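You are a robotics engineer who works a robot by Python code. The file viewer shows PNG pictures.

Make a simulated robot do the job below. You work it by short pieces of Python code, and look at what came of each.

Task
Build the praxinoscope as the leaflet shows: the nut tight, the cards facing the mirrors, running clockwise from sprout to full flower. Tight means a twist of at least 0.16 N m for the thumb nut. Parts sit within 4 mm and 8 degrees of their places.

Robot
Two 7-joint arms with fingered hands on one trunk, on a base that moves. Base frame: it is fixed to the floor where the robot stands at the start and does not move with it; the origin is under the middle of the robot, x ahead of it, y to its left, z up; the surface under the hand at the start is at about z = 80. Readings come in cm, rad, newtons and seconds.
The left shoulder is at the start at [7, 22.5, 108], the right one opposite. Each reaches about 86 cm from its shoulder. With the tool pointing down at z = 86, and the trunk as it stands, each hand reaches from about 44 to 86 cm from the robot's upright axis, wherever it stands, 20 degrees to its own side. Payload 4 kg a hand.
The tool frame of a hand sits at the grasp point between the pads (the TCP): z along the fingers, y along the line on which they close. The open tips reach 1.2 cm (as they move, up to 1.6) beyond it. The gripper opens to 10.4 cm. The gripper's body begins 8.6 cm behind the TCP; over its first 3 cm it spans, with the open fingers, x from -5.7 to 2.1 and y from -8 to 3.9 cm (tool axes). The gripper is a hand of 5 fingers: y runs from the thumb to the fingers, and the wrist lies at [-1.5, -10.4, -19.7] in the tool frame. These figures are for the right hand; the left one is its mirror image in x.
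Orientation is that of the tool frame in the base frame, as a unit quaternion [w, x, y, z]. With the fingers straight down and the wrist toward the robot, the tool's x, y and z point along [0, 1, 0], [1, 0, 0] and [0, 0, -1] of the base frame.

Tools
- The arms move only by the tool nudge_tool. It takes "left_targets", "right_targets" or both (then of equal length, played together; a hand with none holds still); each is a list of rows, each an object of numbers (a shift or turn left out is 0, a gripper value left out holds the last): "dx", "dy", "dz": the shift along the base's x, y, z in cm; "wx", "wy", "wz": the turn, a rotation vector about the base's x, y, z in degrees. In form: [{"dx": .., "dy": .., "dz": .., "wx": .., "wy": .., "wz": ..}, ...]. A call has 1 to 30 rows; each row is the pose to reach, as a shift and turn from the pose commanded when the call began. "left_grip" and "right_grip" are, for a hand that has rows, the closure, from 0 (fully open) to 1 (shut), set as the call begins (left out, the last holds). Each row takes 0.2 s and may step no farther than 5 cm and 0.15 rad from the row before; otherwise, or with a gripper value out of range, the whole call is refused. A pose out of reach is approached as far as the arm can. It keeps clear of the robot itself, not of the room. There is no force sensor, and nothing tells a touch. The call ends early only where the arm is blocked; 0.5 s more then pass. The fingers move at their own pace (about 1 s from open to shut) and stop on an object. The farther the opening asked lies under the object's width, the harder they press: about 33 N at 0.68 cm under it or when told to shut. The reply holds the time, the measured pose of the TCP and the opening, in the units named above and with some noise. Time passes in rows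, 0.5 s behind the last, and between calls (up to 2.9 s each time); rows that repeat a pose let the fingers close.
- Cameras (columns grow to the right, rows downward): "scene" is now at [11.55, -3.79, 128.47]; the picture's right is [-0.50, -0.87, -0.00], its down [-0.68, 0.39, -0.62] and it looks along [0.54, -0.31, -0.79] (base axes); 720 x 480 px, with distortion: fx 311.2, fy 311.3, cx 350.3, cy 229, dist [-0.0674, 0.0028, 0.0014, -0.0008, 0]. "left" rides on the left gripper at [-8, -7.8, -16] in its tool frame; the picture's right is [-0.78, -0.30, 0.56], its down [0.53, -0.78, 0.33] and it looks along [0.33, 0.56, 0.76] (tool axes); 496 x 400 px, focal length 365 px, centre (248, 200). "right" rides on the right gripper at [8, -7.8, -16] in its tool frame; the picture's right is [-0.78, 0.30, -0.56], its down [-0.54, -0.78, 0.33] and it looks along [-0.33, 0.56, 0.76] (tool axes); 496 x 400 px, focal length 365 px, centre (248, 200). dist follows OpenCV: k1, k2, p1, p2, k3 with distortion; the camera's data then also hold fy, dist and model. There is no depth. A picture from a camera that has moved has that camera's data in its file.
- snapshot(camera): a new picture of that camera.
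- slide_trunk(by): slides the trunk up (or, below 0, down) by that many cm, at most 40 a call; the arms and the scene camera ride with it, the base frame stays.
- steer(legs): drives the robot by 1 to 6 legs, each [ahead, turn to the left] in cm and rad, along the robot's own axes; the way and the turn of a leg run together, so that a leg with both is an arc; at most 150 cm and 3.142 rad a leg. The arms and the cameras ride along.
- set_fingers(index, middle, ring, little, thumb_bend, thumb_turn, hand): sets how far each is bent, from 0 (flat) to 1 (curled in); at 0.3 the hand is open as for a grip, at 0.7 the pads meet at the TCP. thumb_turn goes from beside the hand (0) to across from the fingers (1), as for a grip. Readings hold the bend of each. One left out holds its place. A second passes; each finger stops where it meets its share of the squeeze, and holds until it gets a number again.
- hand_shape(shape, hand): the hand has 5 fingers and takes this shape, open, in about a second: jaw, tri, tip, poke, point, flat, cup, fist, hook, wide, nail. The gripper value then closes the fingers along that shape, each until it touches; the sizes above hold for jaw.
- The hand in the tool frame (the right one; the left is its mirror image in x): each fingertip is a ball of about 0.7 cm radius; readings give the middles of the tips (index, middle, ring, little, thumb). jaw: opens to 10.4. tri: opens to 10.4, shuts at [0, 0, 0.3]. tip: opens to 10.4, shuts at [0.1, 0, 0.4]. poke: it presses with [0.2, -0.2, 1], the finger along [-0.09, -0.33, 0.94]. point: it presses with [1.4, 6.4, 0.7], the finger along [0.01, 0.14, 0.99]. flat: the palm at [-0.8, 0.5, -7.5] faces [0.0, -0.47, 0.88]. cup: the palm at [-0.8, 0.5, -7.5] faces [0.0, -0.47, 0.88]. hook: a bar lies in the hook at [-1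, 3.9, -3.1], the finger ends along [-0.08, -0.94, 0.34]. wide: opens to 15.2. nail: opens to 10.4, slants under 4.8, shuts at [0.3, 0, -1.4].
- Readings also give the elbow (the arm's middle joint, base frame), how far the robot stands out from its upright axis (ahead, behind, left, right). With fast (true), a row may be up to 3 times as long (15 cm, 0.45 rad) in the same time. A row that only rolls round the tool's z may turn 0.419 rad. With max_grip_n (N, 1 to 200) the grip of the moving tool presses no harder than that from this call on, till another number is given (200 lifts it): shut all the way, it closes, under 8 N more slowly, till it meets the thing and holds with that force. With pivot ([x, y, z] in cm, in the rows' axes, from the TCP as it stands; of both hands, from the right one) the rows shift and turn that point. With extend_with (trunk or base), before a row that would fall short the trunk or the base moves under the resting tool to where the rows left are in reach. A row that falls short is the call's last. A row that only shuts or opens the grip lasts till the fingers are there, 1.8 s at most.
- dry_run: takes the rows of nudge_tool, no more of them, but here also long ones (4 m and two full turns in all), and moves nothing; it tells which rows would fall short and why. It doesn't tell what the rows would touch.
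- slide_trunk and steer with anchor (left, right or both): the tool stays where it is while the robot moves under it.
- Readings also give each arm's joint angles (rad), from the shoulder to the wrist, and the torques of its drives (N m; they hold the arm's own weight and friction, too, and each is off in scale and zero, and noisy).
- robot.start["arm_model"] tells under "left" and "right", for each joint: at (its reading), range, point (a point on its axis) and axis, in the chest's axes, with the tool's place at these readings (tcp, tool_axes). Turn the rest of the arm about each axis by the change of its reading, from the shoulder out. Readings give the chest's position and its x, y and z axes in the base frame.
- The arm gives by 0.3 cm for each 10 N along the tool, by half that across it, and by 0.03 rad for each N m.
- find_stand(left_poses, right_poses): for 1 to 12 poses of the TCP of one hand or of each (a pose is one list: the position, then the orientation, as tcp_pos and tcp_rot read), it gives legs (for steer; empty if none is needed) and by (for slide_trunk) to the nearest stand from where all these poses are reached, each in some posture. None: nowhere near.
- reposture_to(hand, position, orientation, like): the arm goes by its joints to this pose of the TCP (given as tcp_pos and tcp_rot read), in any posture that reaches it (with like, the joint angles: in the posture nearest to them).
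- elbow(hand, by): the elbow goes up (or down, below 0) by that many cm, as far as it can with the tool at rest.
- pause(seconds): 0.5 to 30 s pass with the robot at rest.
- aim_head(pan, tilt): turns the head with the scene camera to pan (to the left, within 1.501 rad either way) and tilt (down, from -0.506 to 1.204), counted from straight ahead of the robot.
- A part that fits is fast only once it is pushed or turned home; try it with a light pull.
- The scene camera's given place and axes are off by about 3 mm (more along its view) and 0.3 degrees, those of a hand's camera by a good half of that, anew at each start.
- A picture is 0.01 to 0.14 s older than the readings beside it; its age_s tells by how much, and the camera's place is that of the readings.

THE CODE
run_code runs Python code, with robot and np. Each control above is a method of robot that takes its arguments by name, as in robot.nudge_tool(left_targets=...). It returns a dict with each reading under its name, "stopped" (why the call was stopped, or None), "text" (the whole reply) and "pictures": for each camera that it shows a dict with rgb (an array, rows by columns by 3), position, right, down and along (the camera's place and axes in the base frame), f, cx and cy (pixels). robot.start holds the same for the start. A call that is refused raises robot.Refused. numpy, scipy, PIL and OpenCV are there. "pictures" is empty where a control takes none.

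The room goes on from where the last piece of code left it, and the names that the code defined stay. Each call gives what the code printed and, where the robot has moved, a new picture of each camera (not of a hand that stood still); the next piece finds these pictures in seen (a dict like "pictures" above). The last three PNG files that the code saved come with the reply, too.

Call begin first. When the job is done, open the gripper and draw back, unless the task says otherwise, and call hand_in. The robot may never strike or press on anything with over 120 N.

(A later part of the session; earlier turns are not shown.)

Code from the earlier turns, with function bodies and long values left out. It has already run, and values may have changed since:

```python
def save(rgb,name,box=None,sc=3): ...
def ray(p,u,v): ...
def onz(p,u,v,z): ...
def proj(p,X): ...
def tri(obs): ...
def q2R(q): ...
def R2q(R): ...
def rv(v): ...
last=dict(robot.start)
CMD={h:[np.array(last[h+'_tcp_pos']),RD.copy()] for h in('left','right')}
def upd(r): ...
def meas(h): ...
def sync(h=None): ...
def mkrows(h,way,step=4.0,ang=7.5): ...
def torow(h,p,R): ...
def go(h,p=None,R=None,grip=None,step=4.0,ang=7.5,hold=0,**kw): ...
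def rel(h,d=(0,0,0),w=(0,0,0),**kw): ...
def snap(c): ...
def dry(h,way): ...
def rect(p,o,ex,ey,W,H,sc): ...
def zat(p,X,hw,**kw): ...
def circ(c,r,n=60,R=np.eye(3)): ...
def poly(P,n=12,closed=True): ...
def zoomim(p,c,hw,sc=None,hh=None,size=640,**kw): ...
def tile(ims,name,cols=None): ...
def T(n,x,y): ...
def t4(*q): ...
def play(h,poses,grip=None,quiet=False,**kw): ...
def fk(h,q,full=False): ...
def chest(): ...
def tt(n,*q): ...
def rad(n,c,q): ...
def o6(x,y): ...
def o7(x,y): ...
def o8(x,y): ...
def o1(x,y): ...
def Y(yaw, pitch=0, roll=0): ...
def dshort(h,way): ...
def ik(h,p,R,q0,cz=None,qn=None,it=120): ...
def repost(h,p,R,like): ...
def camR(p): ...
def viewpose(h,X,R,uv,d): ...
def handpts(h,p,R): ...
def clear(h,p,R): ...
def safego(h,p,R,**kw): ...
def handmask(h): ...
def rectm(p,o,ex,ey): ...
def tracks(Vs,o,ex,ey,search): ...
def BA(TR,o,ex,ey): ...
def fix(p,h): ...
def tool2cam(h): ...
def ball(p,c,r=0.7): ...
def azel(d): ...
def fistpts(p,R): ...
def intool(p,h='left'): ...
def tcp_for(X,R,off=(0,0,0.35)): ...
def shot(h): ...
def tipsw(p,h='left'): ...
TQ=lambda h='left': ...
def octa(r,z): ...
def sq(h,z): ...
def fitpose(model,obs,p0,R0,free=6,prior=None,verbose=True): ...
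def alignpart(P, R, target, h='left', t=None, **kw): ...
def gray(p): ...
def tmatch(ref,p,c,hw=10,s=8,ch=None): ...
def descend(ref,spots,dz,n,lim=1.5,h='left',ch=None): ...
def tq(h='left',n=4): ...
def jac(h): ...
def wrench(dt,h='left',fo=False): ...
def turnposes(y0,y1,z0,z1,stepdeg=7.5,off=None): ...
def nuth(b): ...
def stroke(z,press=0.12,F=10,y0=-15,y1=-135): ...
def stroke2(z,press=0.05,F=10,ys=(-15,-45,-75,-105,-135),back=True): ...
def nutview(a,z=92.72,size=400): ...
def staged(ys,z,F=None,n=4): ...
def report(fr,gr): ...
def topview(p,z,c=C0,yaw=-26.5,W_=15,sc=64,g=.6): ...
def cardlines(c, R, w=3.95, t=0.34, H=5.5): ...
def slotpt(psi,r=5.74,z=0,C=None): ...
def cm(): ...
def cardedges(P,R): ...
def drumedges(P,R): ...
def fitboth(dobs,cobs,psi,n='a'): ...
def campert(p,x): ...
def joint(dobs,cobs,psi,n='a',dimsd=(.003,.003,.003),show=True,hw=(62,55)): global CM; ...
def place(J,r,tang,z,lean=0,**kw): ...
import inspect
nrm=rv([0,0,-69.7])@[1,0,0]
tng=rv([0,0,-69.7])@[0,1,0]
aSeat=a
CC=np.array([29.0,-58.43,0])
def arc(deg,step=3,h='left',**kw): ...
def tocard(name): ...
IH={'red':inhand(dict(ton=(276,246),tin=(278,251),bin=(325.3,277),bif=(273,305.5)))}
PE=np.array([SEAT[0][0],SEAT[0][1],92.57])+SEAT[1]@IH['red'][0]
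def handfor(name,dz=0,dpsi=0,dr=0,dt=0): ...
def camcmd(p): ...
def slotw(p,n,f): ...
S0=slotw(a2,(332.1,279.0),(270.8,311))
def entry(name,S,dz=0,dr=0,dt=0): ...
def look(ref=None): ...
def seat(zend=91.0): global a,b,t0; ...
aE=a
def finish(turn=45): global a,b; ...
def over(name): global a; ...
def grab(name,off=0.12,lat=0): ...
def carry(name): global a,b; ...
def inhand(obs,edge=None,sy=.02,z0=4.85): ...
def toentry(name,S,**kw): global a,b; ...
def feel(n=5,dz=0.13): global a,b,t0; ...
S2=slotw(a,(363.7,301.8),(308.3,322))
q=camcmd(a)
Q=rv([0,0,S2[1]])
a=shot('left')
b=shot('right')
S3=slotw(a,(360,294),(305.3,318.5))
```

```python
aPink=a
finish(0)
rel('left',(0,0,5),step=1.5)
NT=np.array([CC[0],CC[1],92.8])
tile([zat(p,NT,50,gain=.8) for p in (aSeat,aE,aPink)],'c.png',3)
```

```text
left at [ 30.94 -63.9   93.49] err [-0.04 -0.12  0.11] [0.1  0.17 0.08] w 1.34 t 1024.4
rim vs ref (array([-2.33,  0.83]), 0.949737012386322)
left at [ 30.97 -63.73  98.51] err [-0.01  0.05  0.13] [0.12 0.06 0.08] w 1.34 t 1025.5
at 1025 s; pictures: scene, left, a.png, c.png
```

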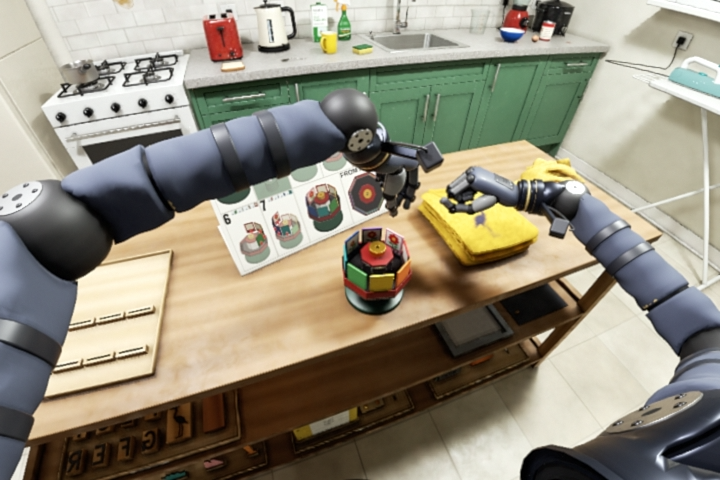

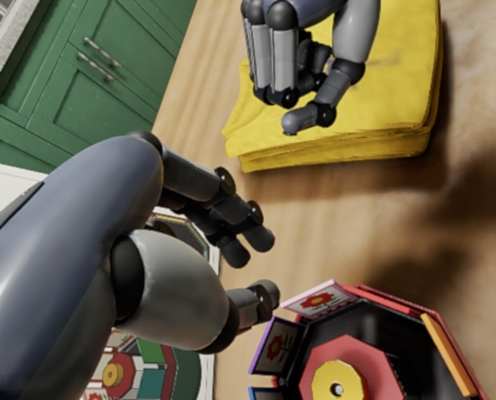

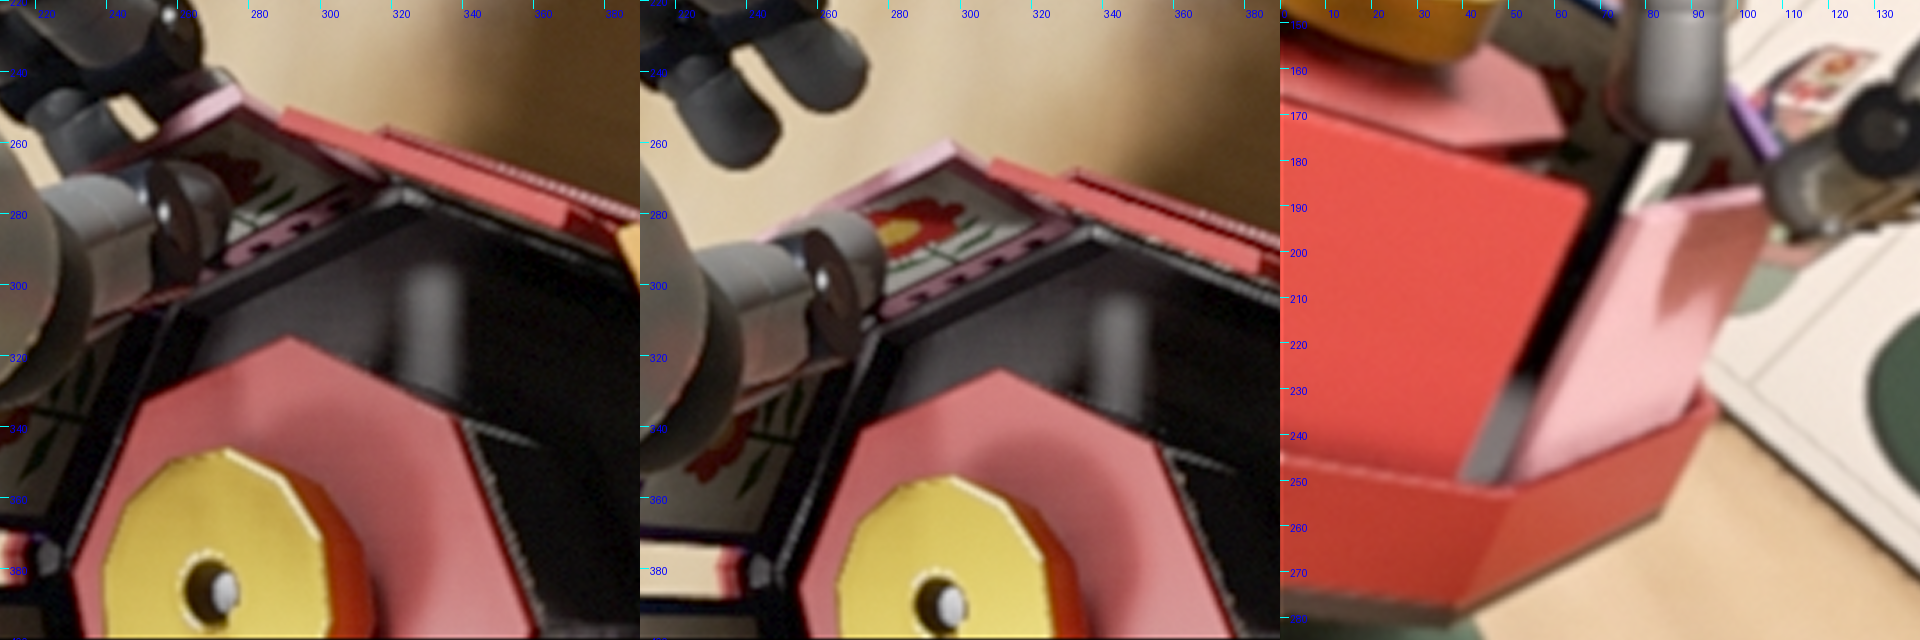

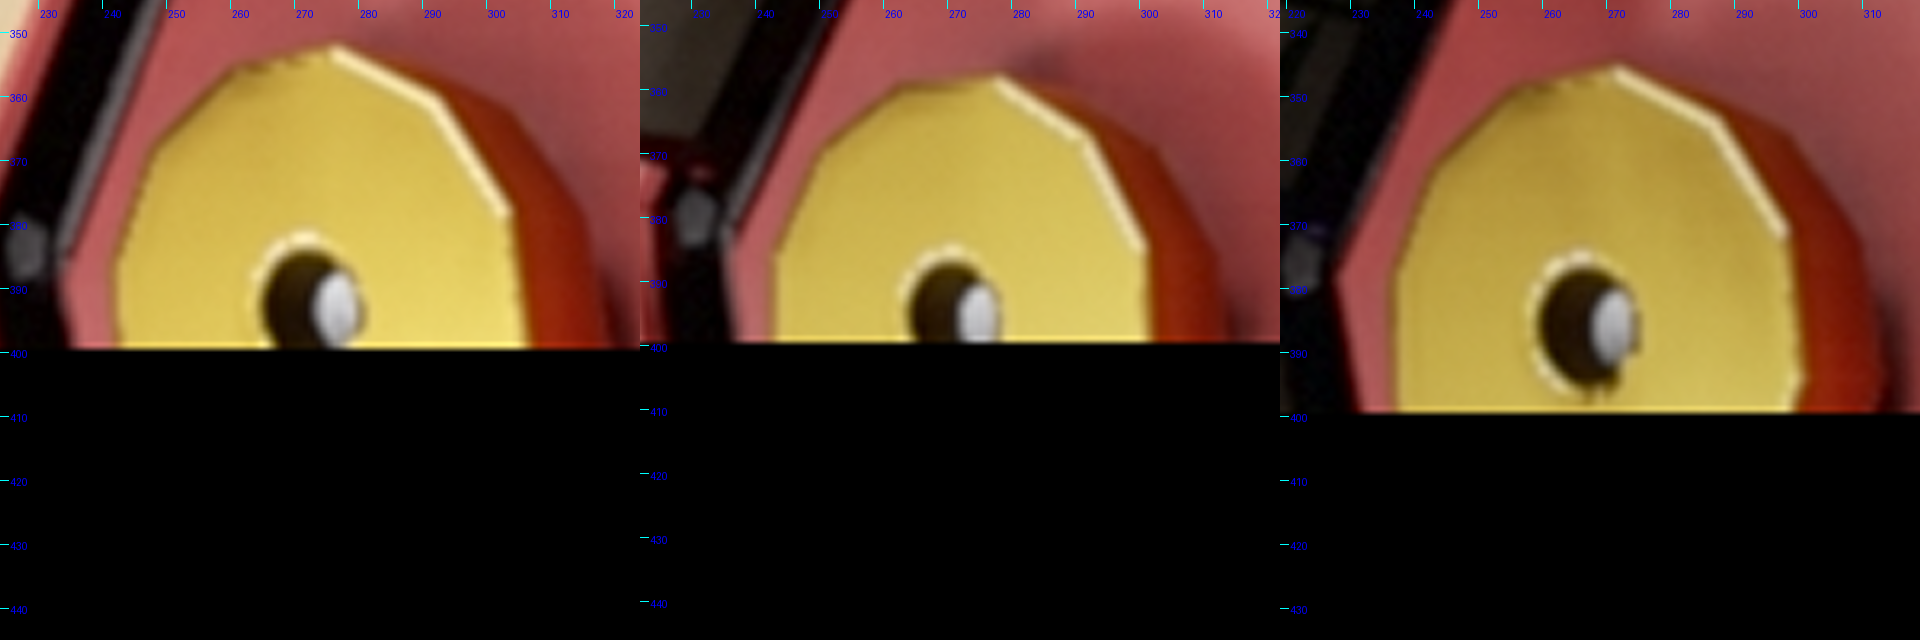

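```python
rel('left',(0,0,5),step=2,quiet=True)
go('left',CMD['left'][0]-nrm*6.5-tng*1.5,Y(-66),step=2)
a=shot('left');b=shot('right');s=shot('scene')
tile([zat(a,CC+[0,0,89],110,gain=.6,size=1100)],'a.png',1)
tile([zat(s,CC+[0,0,88],55,gain=.8,size=900)],'c.png',1)
```

```text
left at [ 27.22 -58.2  103.35] err [-0.1   0.01 -0.03] [0.2  0.16 0.24] w 1.34 t 1027.7
at 1028 s; pictures: scene, left, a.png, c.png
```

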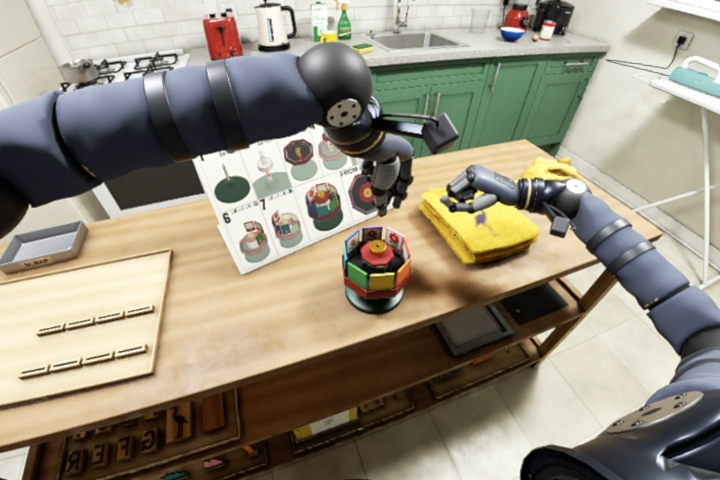

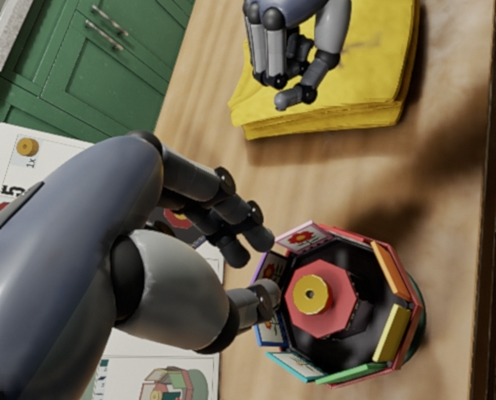

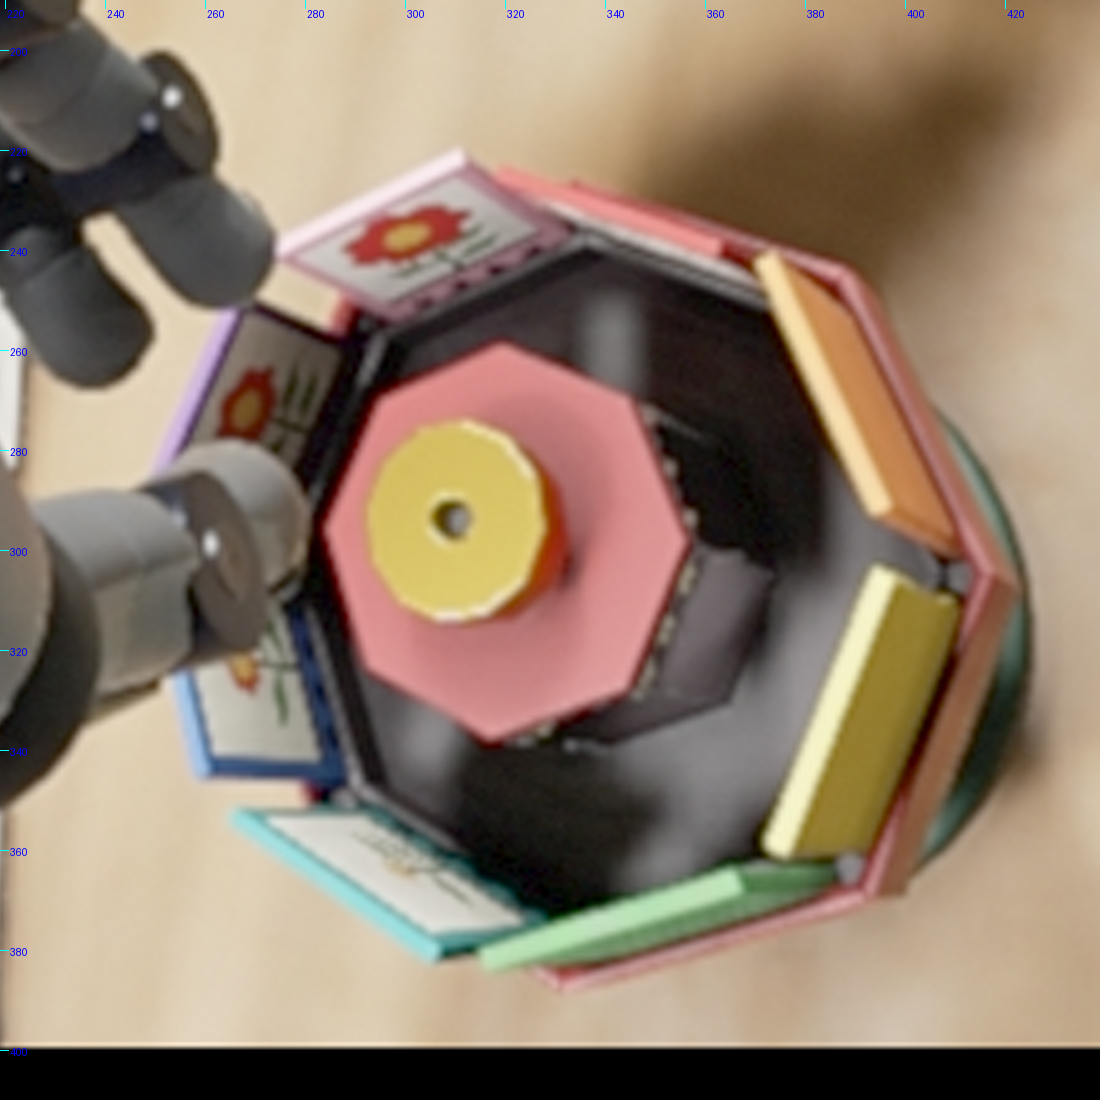

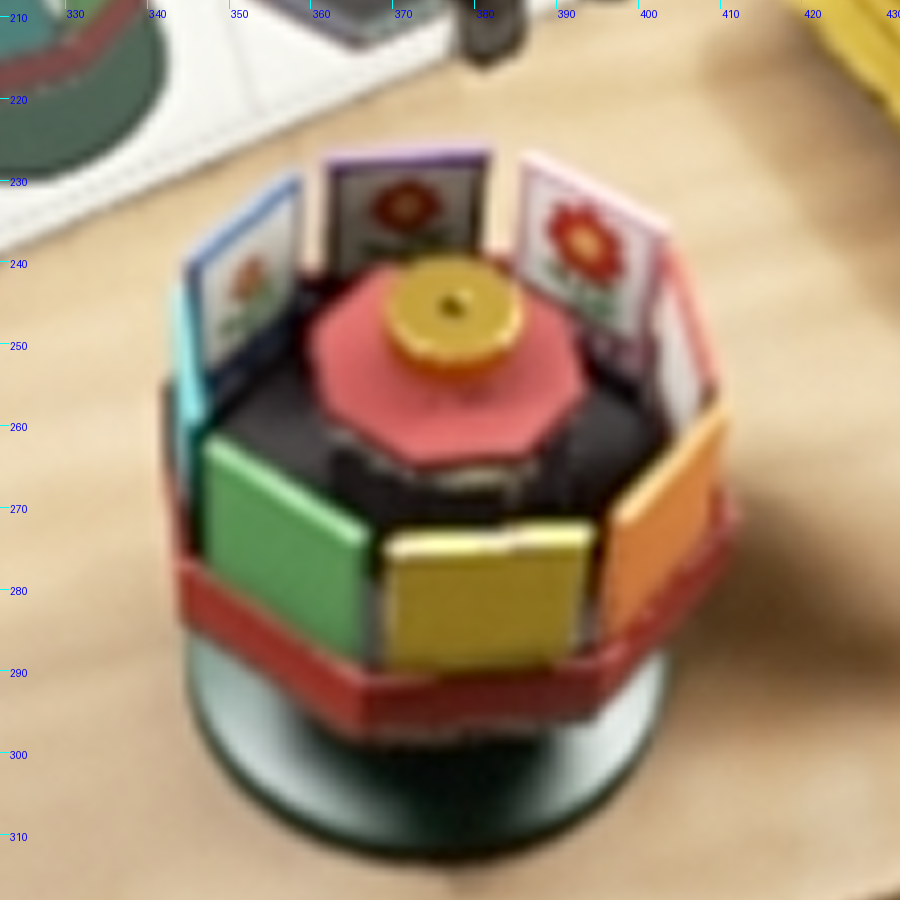

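```python
L=[]
for k in range(8):
    ps=-71+45*k;Q=rv([0,0,ps]);c=CC+Q@[5.72,0,92.0]
    L.append(poly(c+np.array([[.15,1.95,0],[.15,-1.95,0],[-.15,-1.95,0],[-.15,1.95,0]])@Q.T,10))
tile([zat(a,CC+[0,0,89],100,gain=.6,size=900,lines=L),zat(s,CC+[0,0,89],45,gain=.8,size=900,lines=L)],'a.png',2)
go('left',[32,-30,104],Y(-15),step=3)
a2_=shot('left');s=shot('scene')
tile([zoomim(s,(295,185),115,hh=100,sc=5,gain=1.2)],'c.png',1)
```

```text
left at [ 31.85 -30.2  104.01] err [-0.15 -0.2   0.01] [-0.16  0.02  0.21] w 1.33 t 1030.2
at 1030 s; pictures: scene, left, a.png, c.png
```

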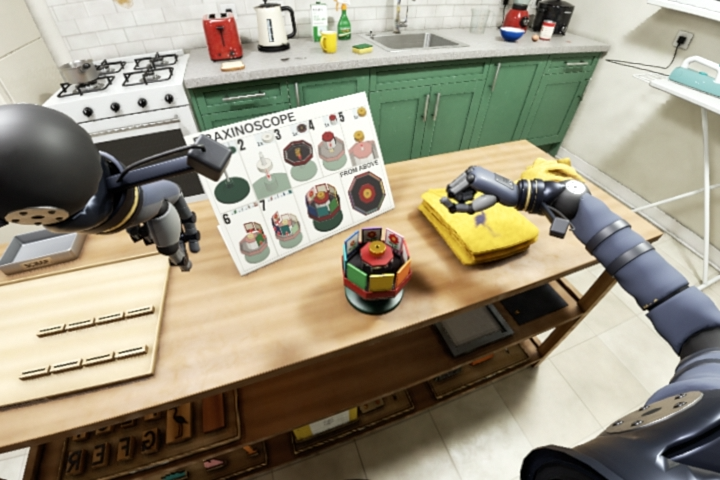

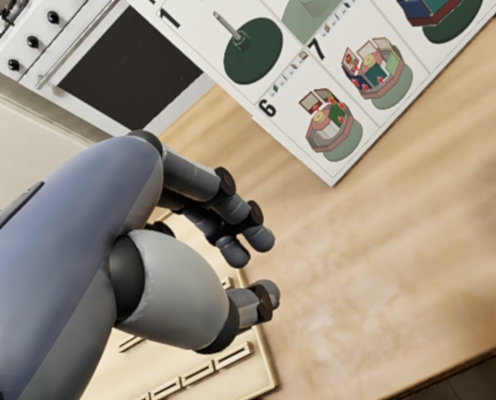

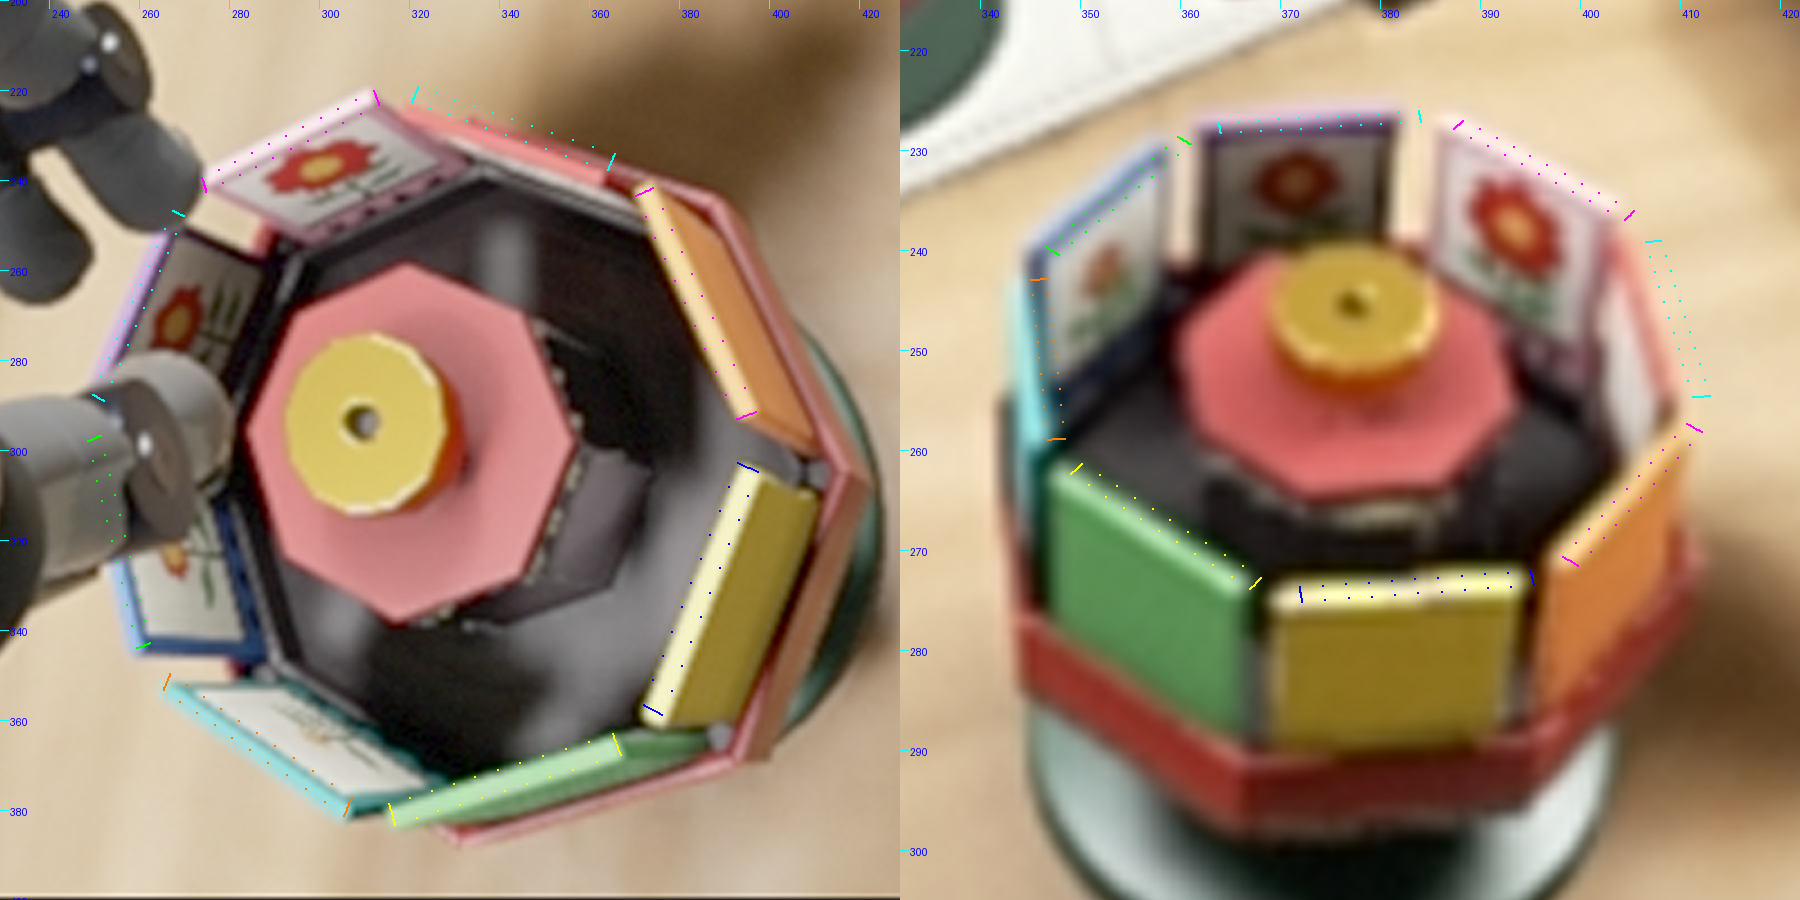

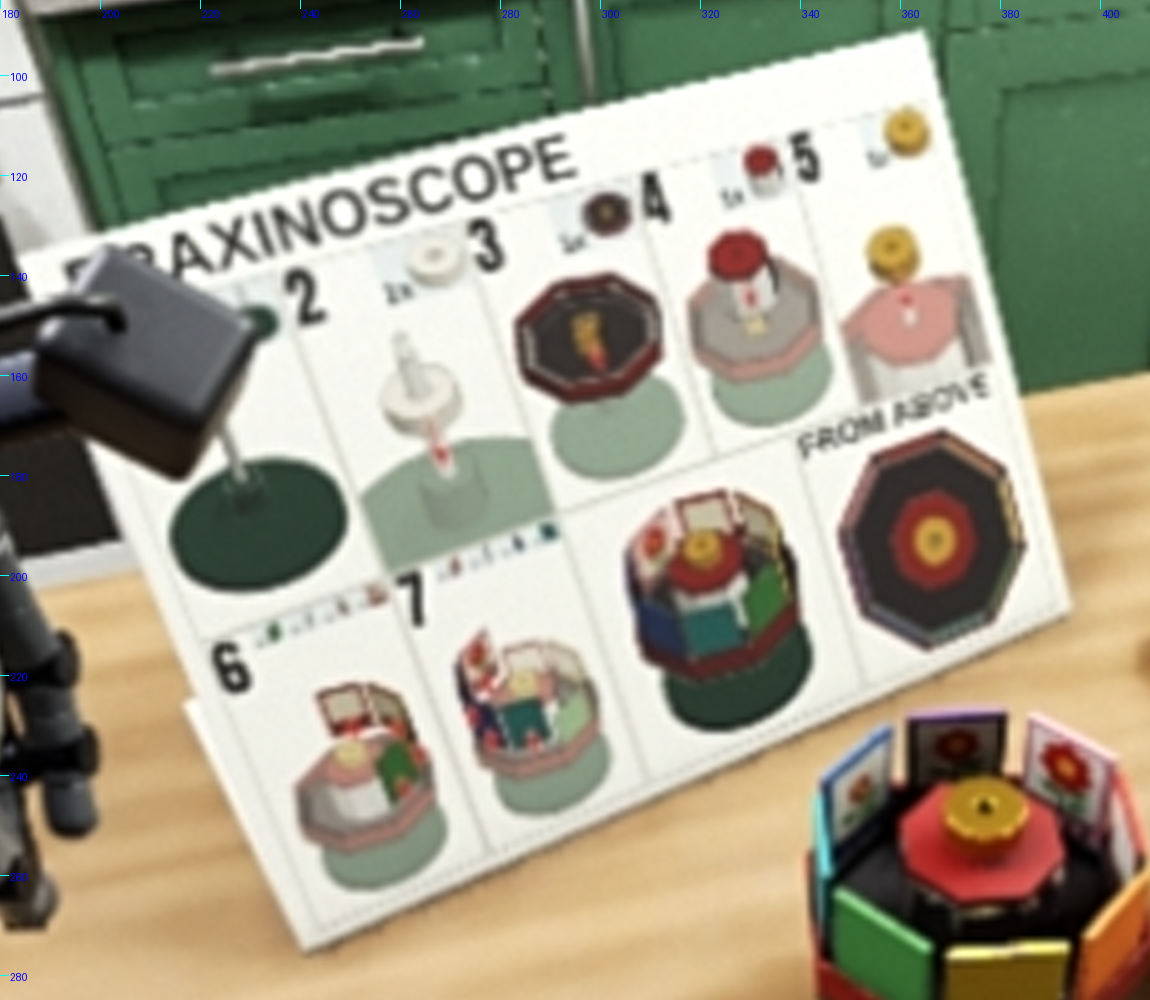

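```python
print(last['right_elbow'],last['left_elbow'])
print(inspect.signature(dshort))
pR=CMD['right'][0]+[-4,-6,12]
print(dshort('right',[(CMD['right'][0]+[0,-2,10],CMD['right'][1]),(pR,CMD['right'][1])]))
SR=(CC*[1,1,0]+rv([0,0,-45])@(S3[0]-CC*[1,1,0]),S3[1]-45)
pl,Rl=entry('teal',SR,dz=-1.05);print(pl)
print(dshort('left',[(np.array([30,-50,102.]),Y(-66)),(pl+[0,0,8],Rl),(pl,Rl)]))
```

```text
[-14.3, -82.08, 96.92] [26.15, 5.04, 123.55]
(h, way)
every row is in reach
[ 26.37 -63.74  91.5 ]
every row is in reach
at 1030 s; pictures: scene
```

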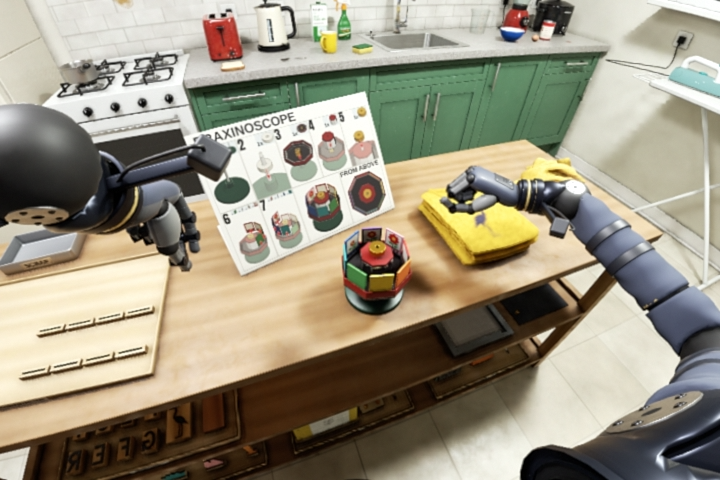

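```python
p0=CMD['right'][0].copy()
go('right',p0+[0,-2,10],step=2.5,quiet=True)
go('right',p0+[-2,-12,12],step=2.5)
go('left',[30,-50,102.],Y(-66),grip=0.86,quiet=True)
go('left',pl+[0,0,8],Rl,quiet=True)
go('left',pl+[0,0,2.6],Rl,step=1.5)
a=shot('left')
tile([zoomim(a,(310,300),75,gain=.6,size=1000,lines=L)],'a.png',1);print(last['left_elbow'])
```

```text
right at [ 28.63 -87.32 105.81] err [ 0.16 -0.3  -0.06] [-0.14 -0.08  0.21] w 9.6 t 1033.2
left at [ 26.16 -63.85  94.1 ] err [-0.21 -0.11  0.  ] [ 0.46 -0.12  0.41] w 1.46 t 1038.3
[28.54, -23.09, 111.14]
at 1038 s; pictures: scene, right, left, a.png
```

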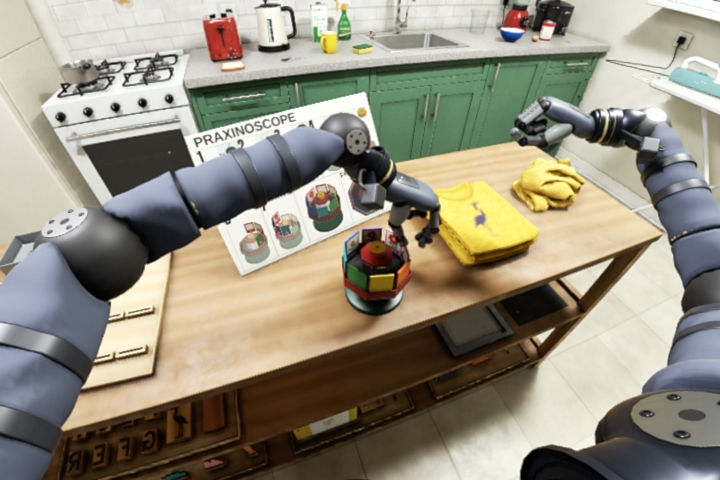

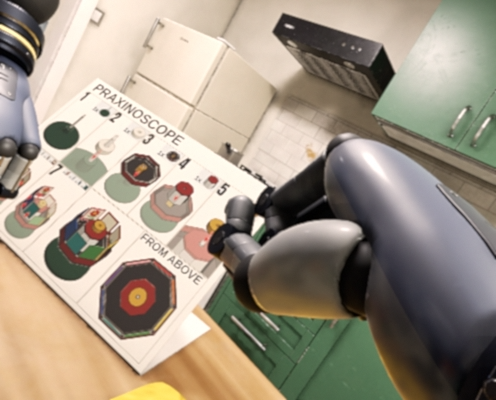

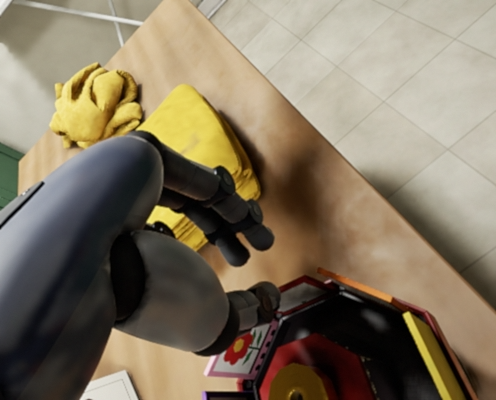

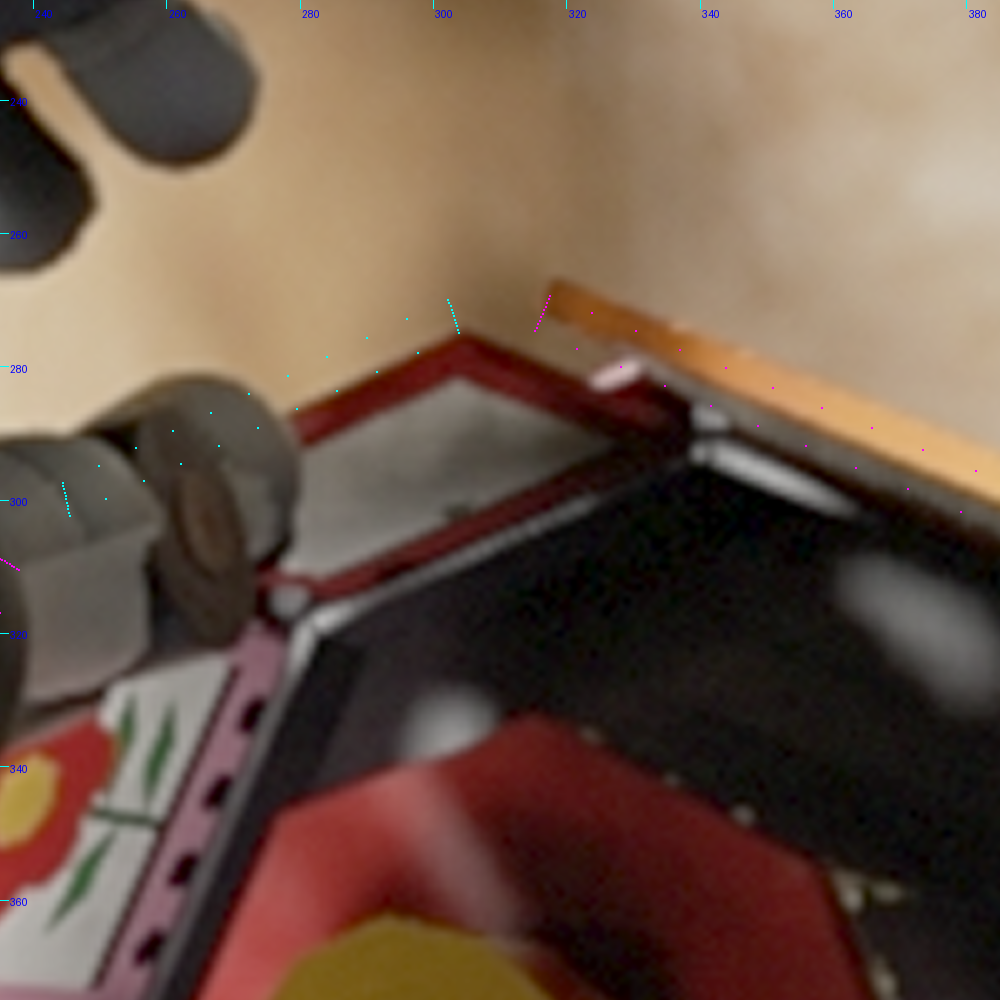

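```python
nR=rv([0,0,SR[1]])@[1,0,0]
go('left',pl+[0,0,2.6]-0.25*nR,Rl,grip=0.825,hold=2,quiet=True)
go('left',pl+[0,0,0.35]-0.25*nR,Rl,step=0.5);p1=shot('left')
go('left',pl+[0,0,0.35],Rl,step=0.1,quiet=True)
rel('left',grip=0.88,max_grip_n=3,hold=2,quiet=True)
rel('left',grip=0.935,max_grip_n=3,hold=4);p2=shot('left');print(p2['tips']['left'][[0,1,4]].ravel())
tile([zoomim(p,(290,280),60,gain=.6,size=900,lines=L) for p in (p1,p2)],'a.png',2)
```

```text
left at [ 26.35 -63.47  91.83] err [-0.14  0.04 -0.02] [ 0.46 -0.12  0.41] w 1.81 t 1040.4
left at [ 26.3  -63.71  91.93] err [-0.07  0.03  0.08] [ 0.46 -0.12  0.41] w 0.83 t 1044.4
[-0.86  1.14  0.4   0.94  1.07  0.41 -0.04 -1.19  0.33]
at 1044 s; pictures: scene, left, a.png
```

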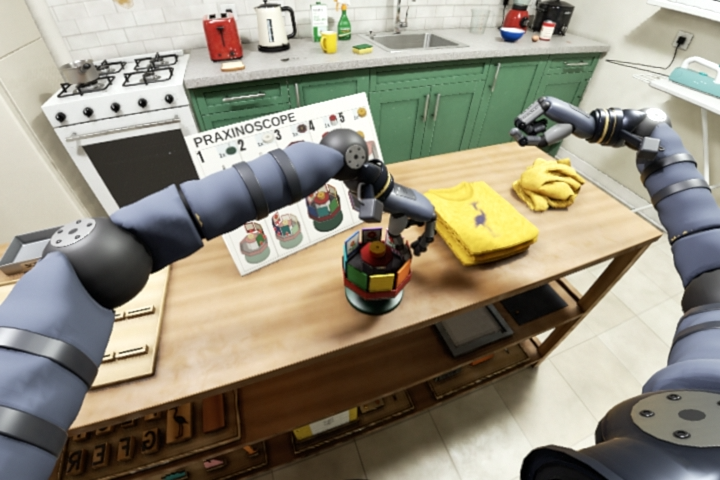

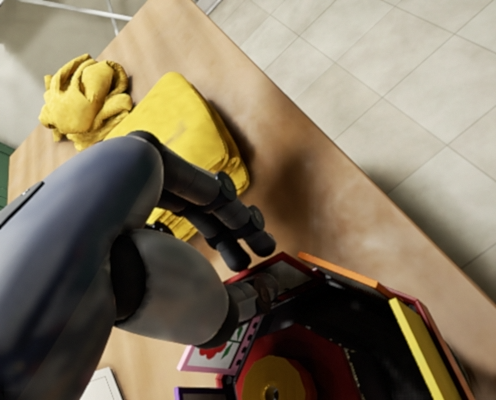

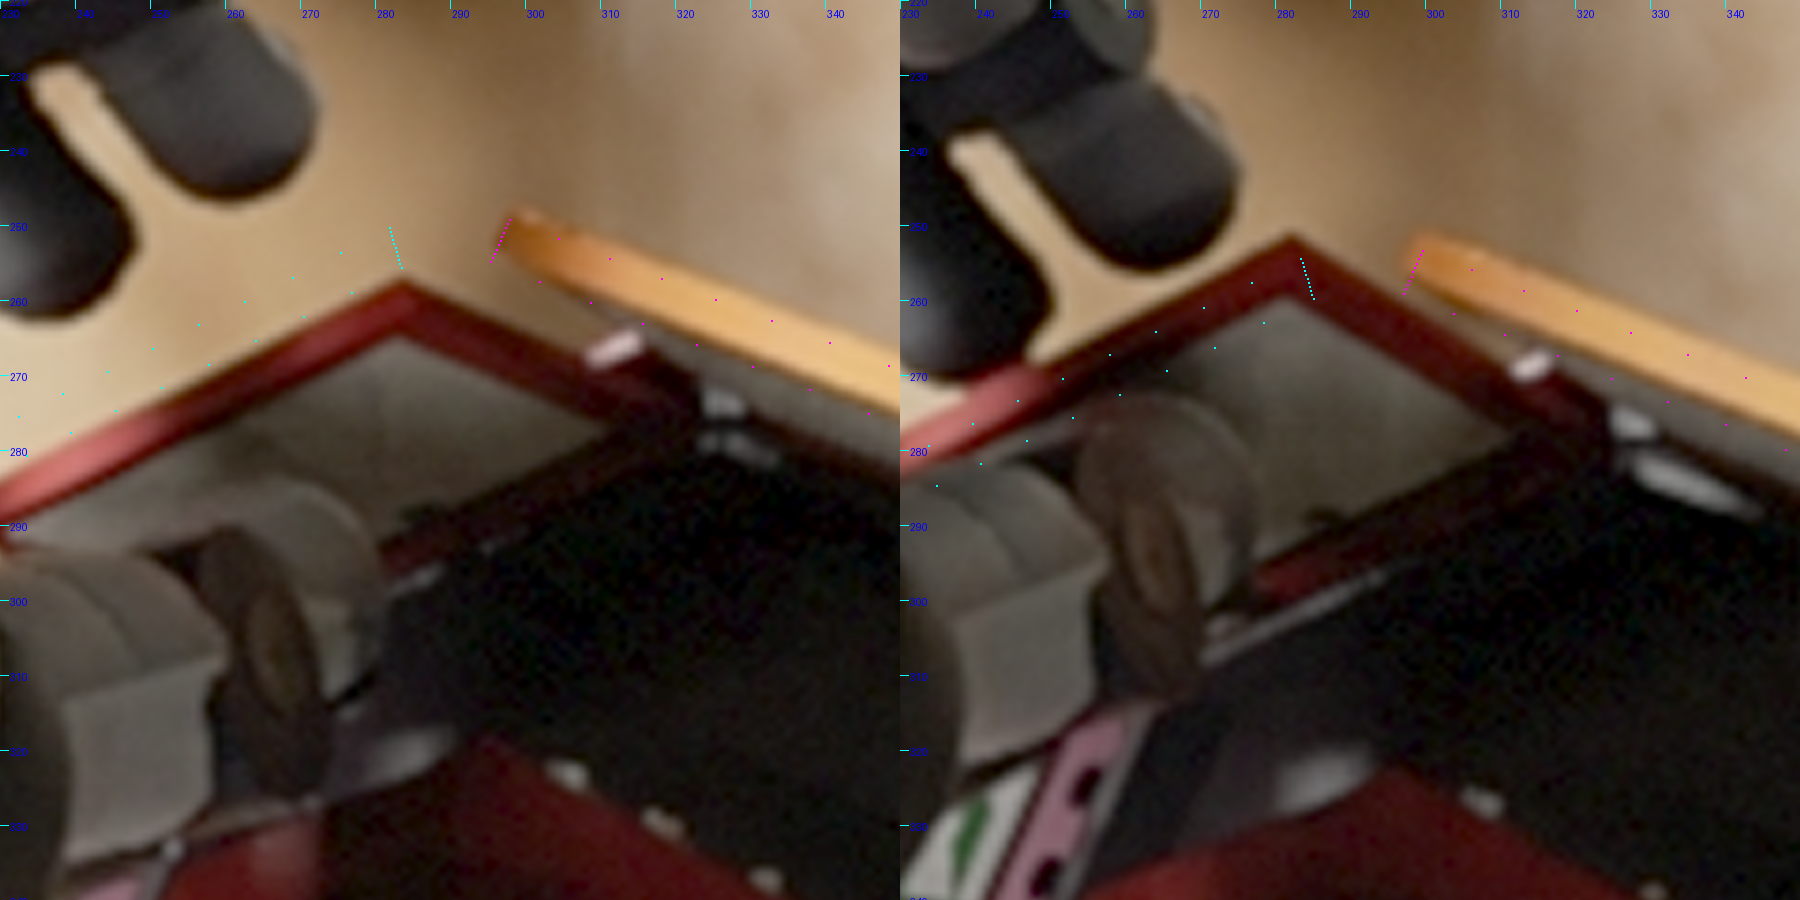

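```python
rel('left',grip=0.86,hold=6,quiet=True)
rel('left',(0,0,2.2),step=0.4,quiet=True);p1=shot('left')
rel('left',(0,0,9),step=2,quiet=True)
go('left',[27.3,-58.2,103.4],Y(-66),step=2)
a=shot('left');s=shot('scene')
tile([zoomim(p1,(300,290),70,gain=.6,size=900,lines=L),zat(a,CC+[0,0,89],100,gain=.6,size=900,lines=L)],'a.png',2)
```

```text
left at [ 27.23 -58.18 103.59] err [-0.07  0.02  0.19] [0.15 0.38 0.24] w 1.6 t 1051.1
at 1051 s; pictures: scene, left, a.png
```

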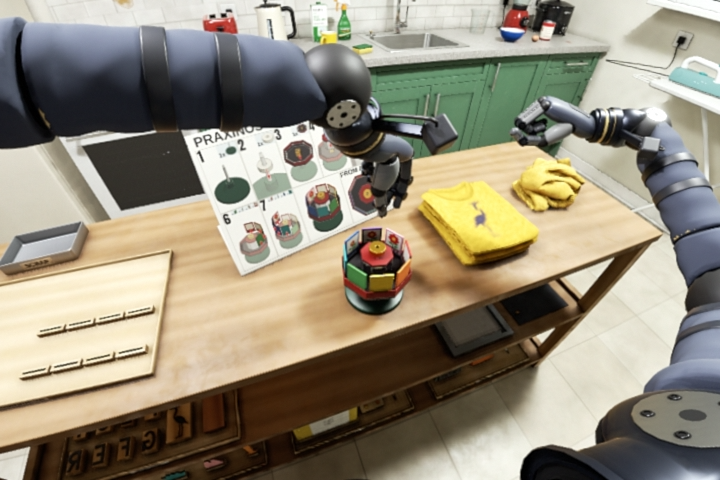

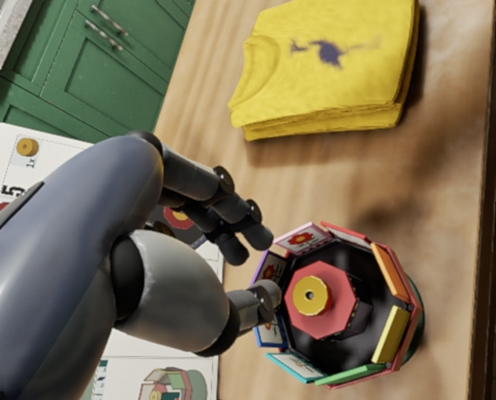

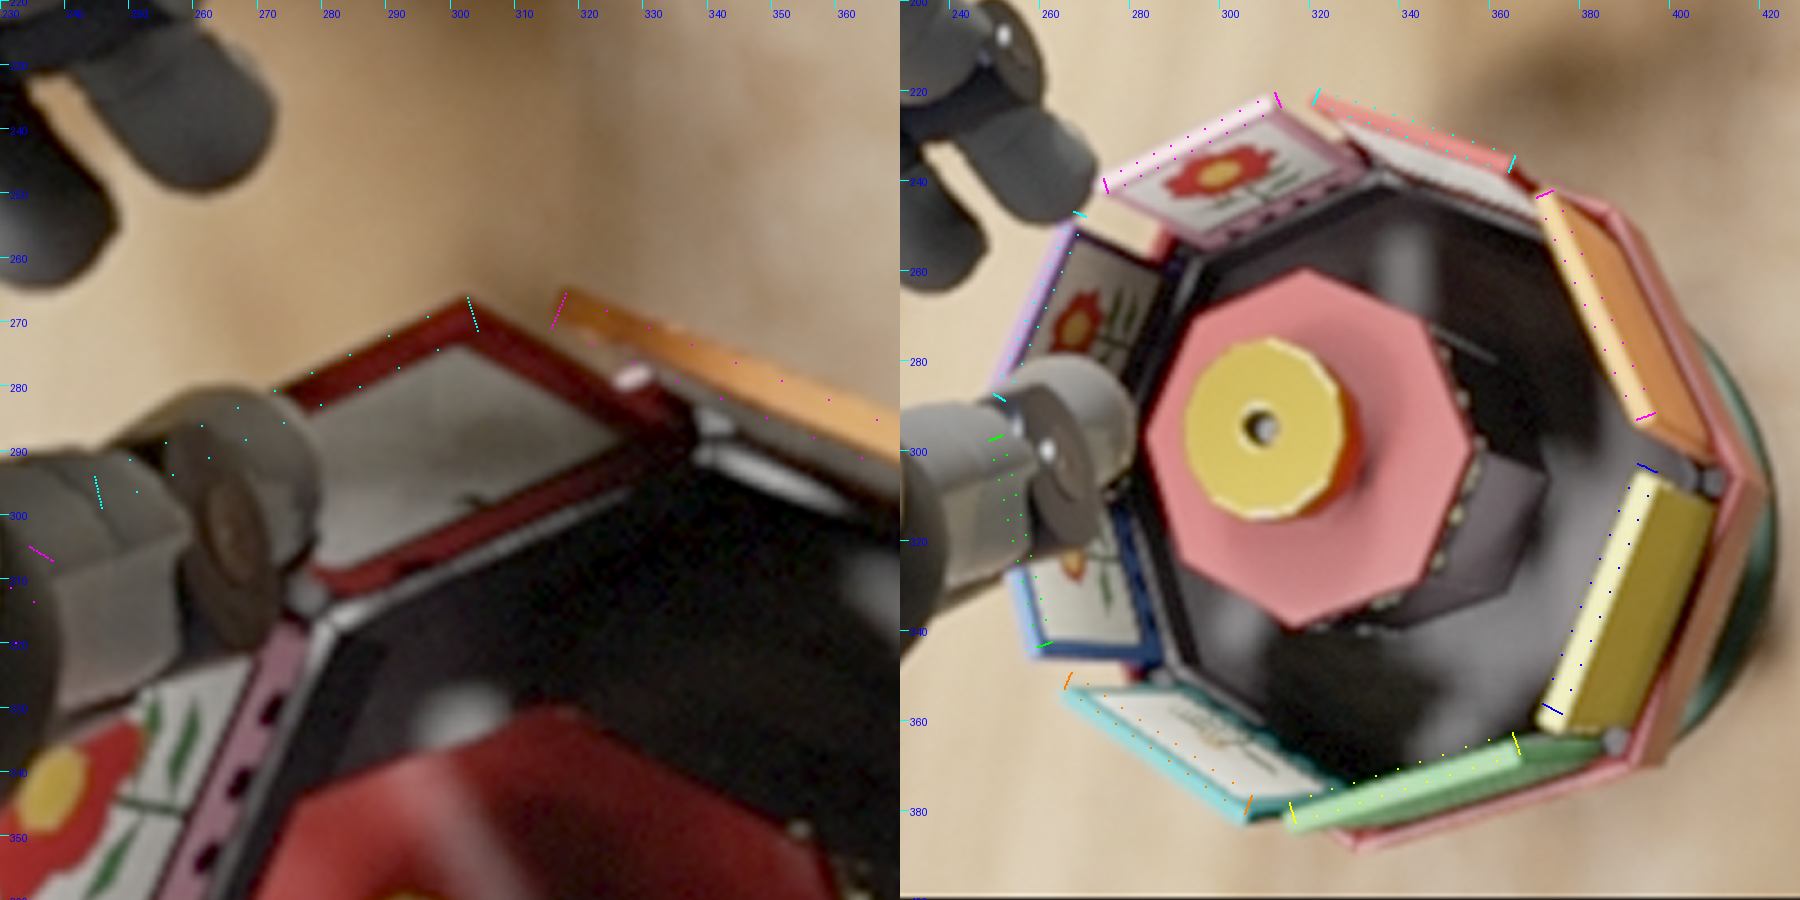

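```python
go('left',[31,-22,104],Y(-15),step=3,quiet=True)
rel('left',grip=0.0,max_grip_n=200,hold=6)
upd(robot.hand_shape(shape='jaw',hand='right'))
upd(robot.pause(seconds=3))
print(last['left_grip_width'],last['right_grip_width'],last['stopped'])
s=shot('scene')
tile([zat(s,CC+[0,0,87],55,gain=.8,size=900)],'a.png',1)
```

```text
left at [ 30.93 -21.83 103.85] err [-0.07  0.17 -0.15] [-0.39  0.13  0.3 ] w 9.8 t 1060.5
9.8 9.82 None
at 1065 s; pictures: scene, left, a.png
```

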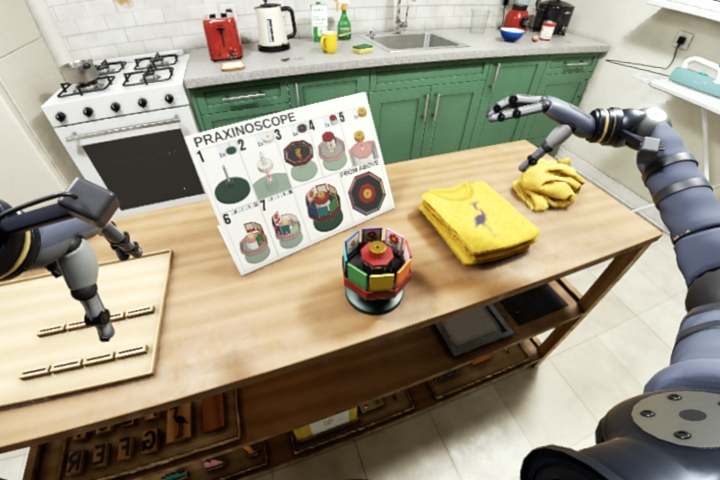

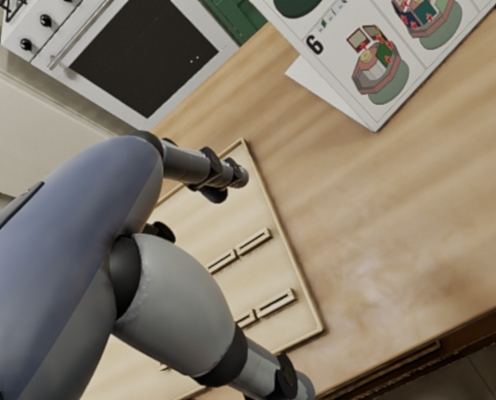

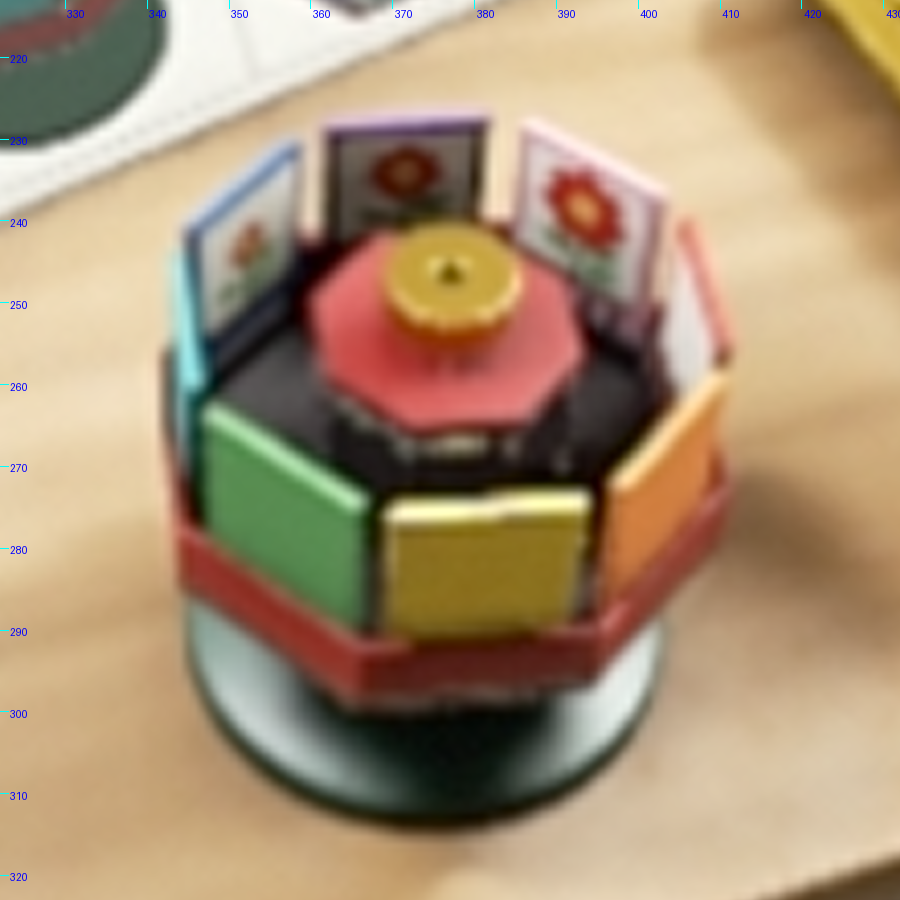

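Request:
hand_in()

```text
Handed in.
```

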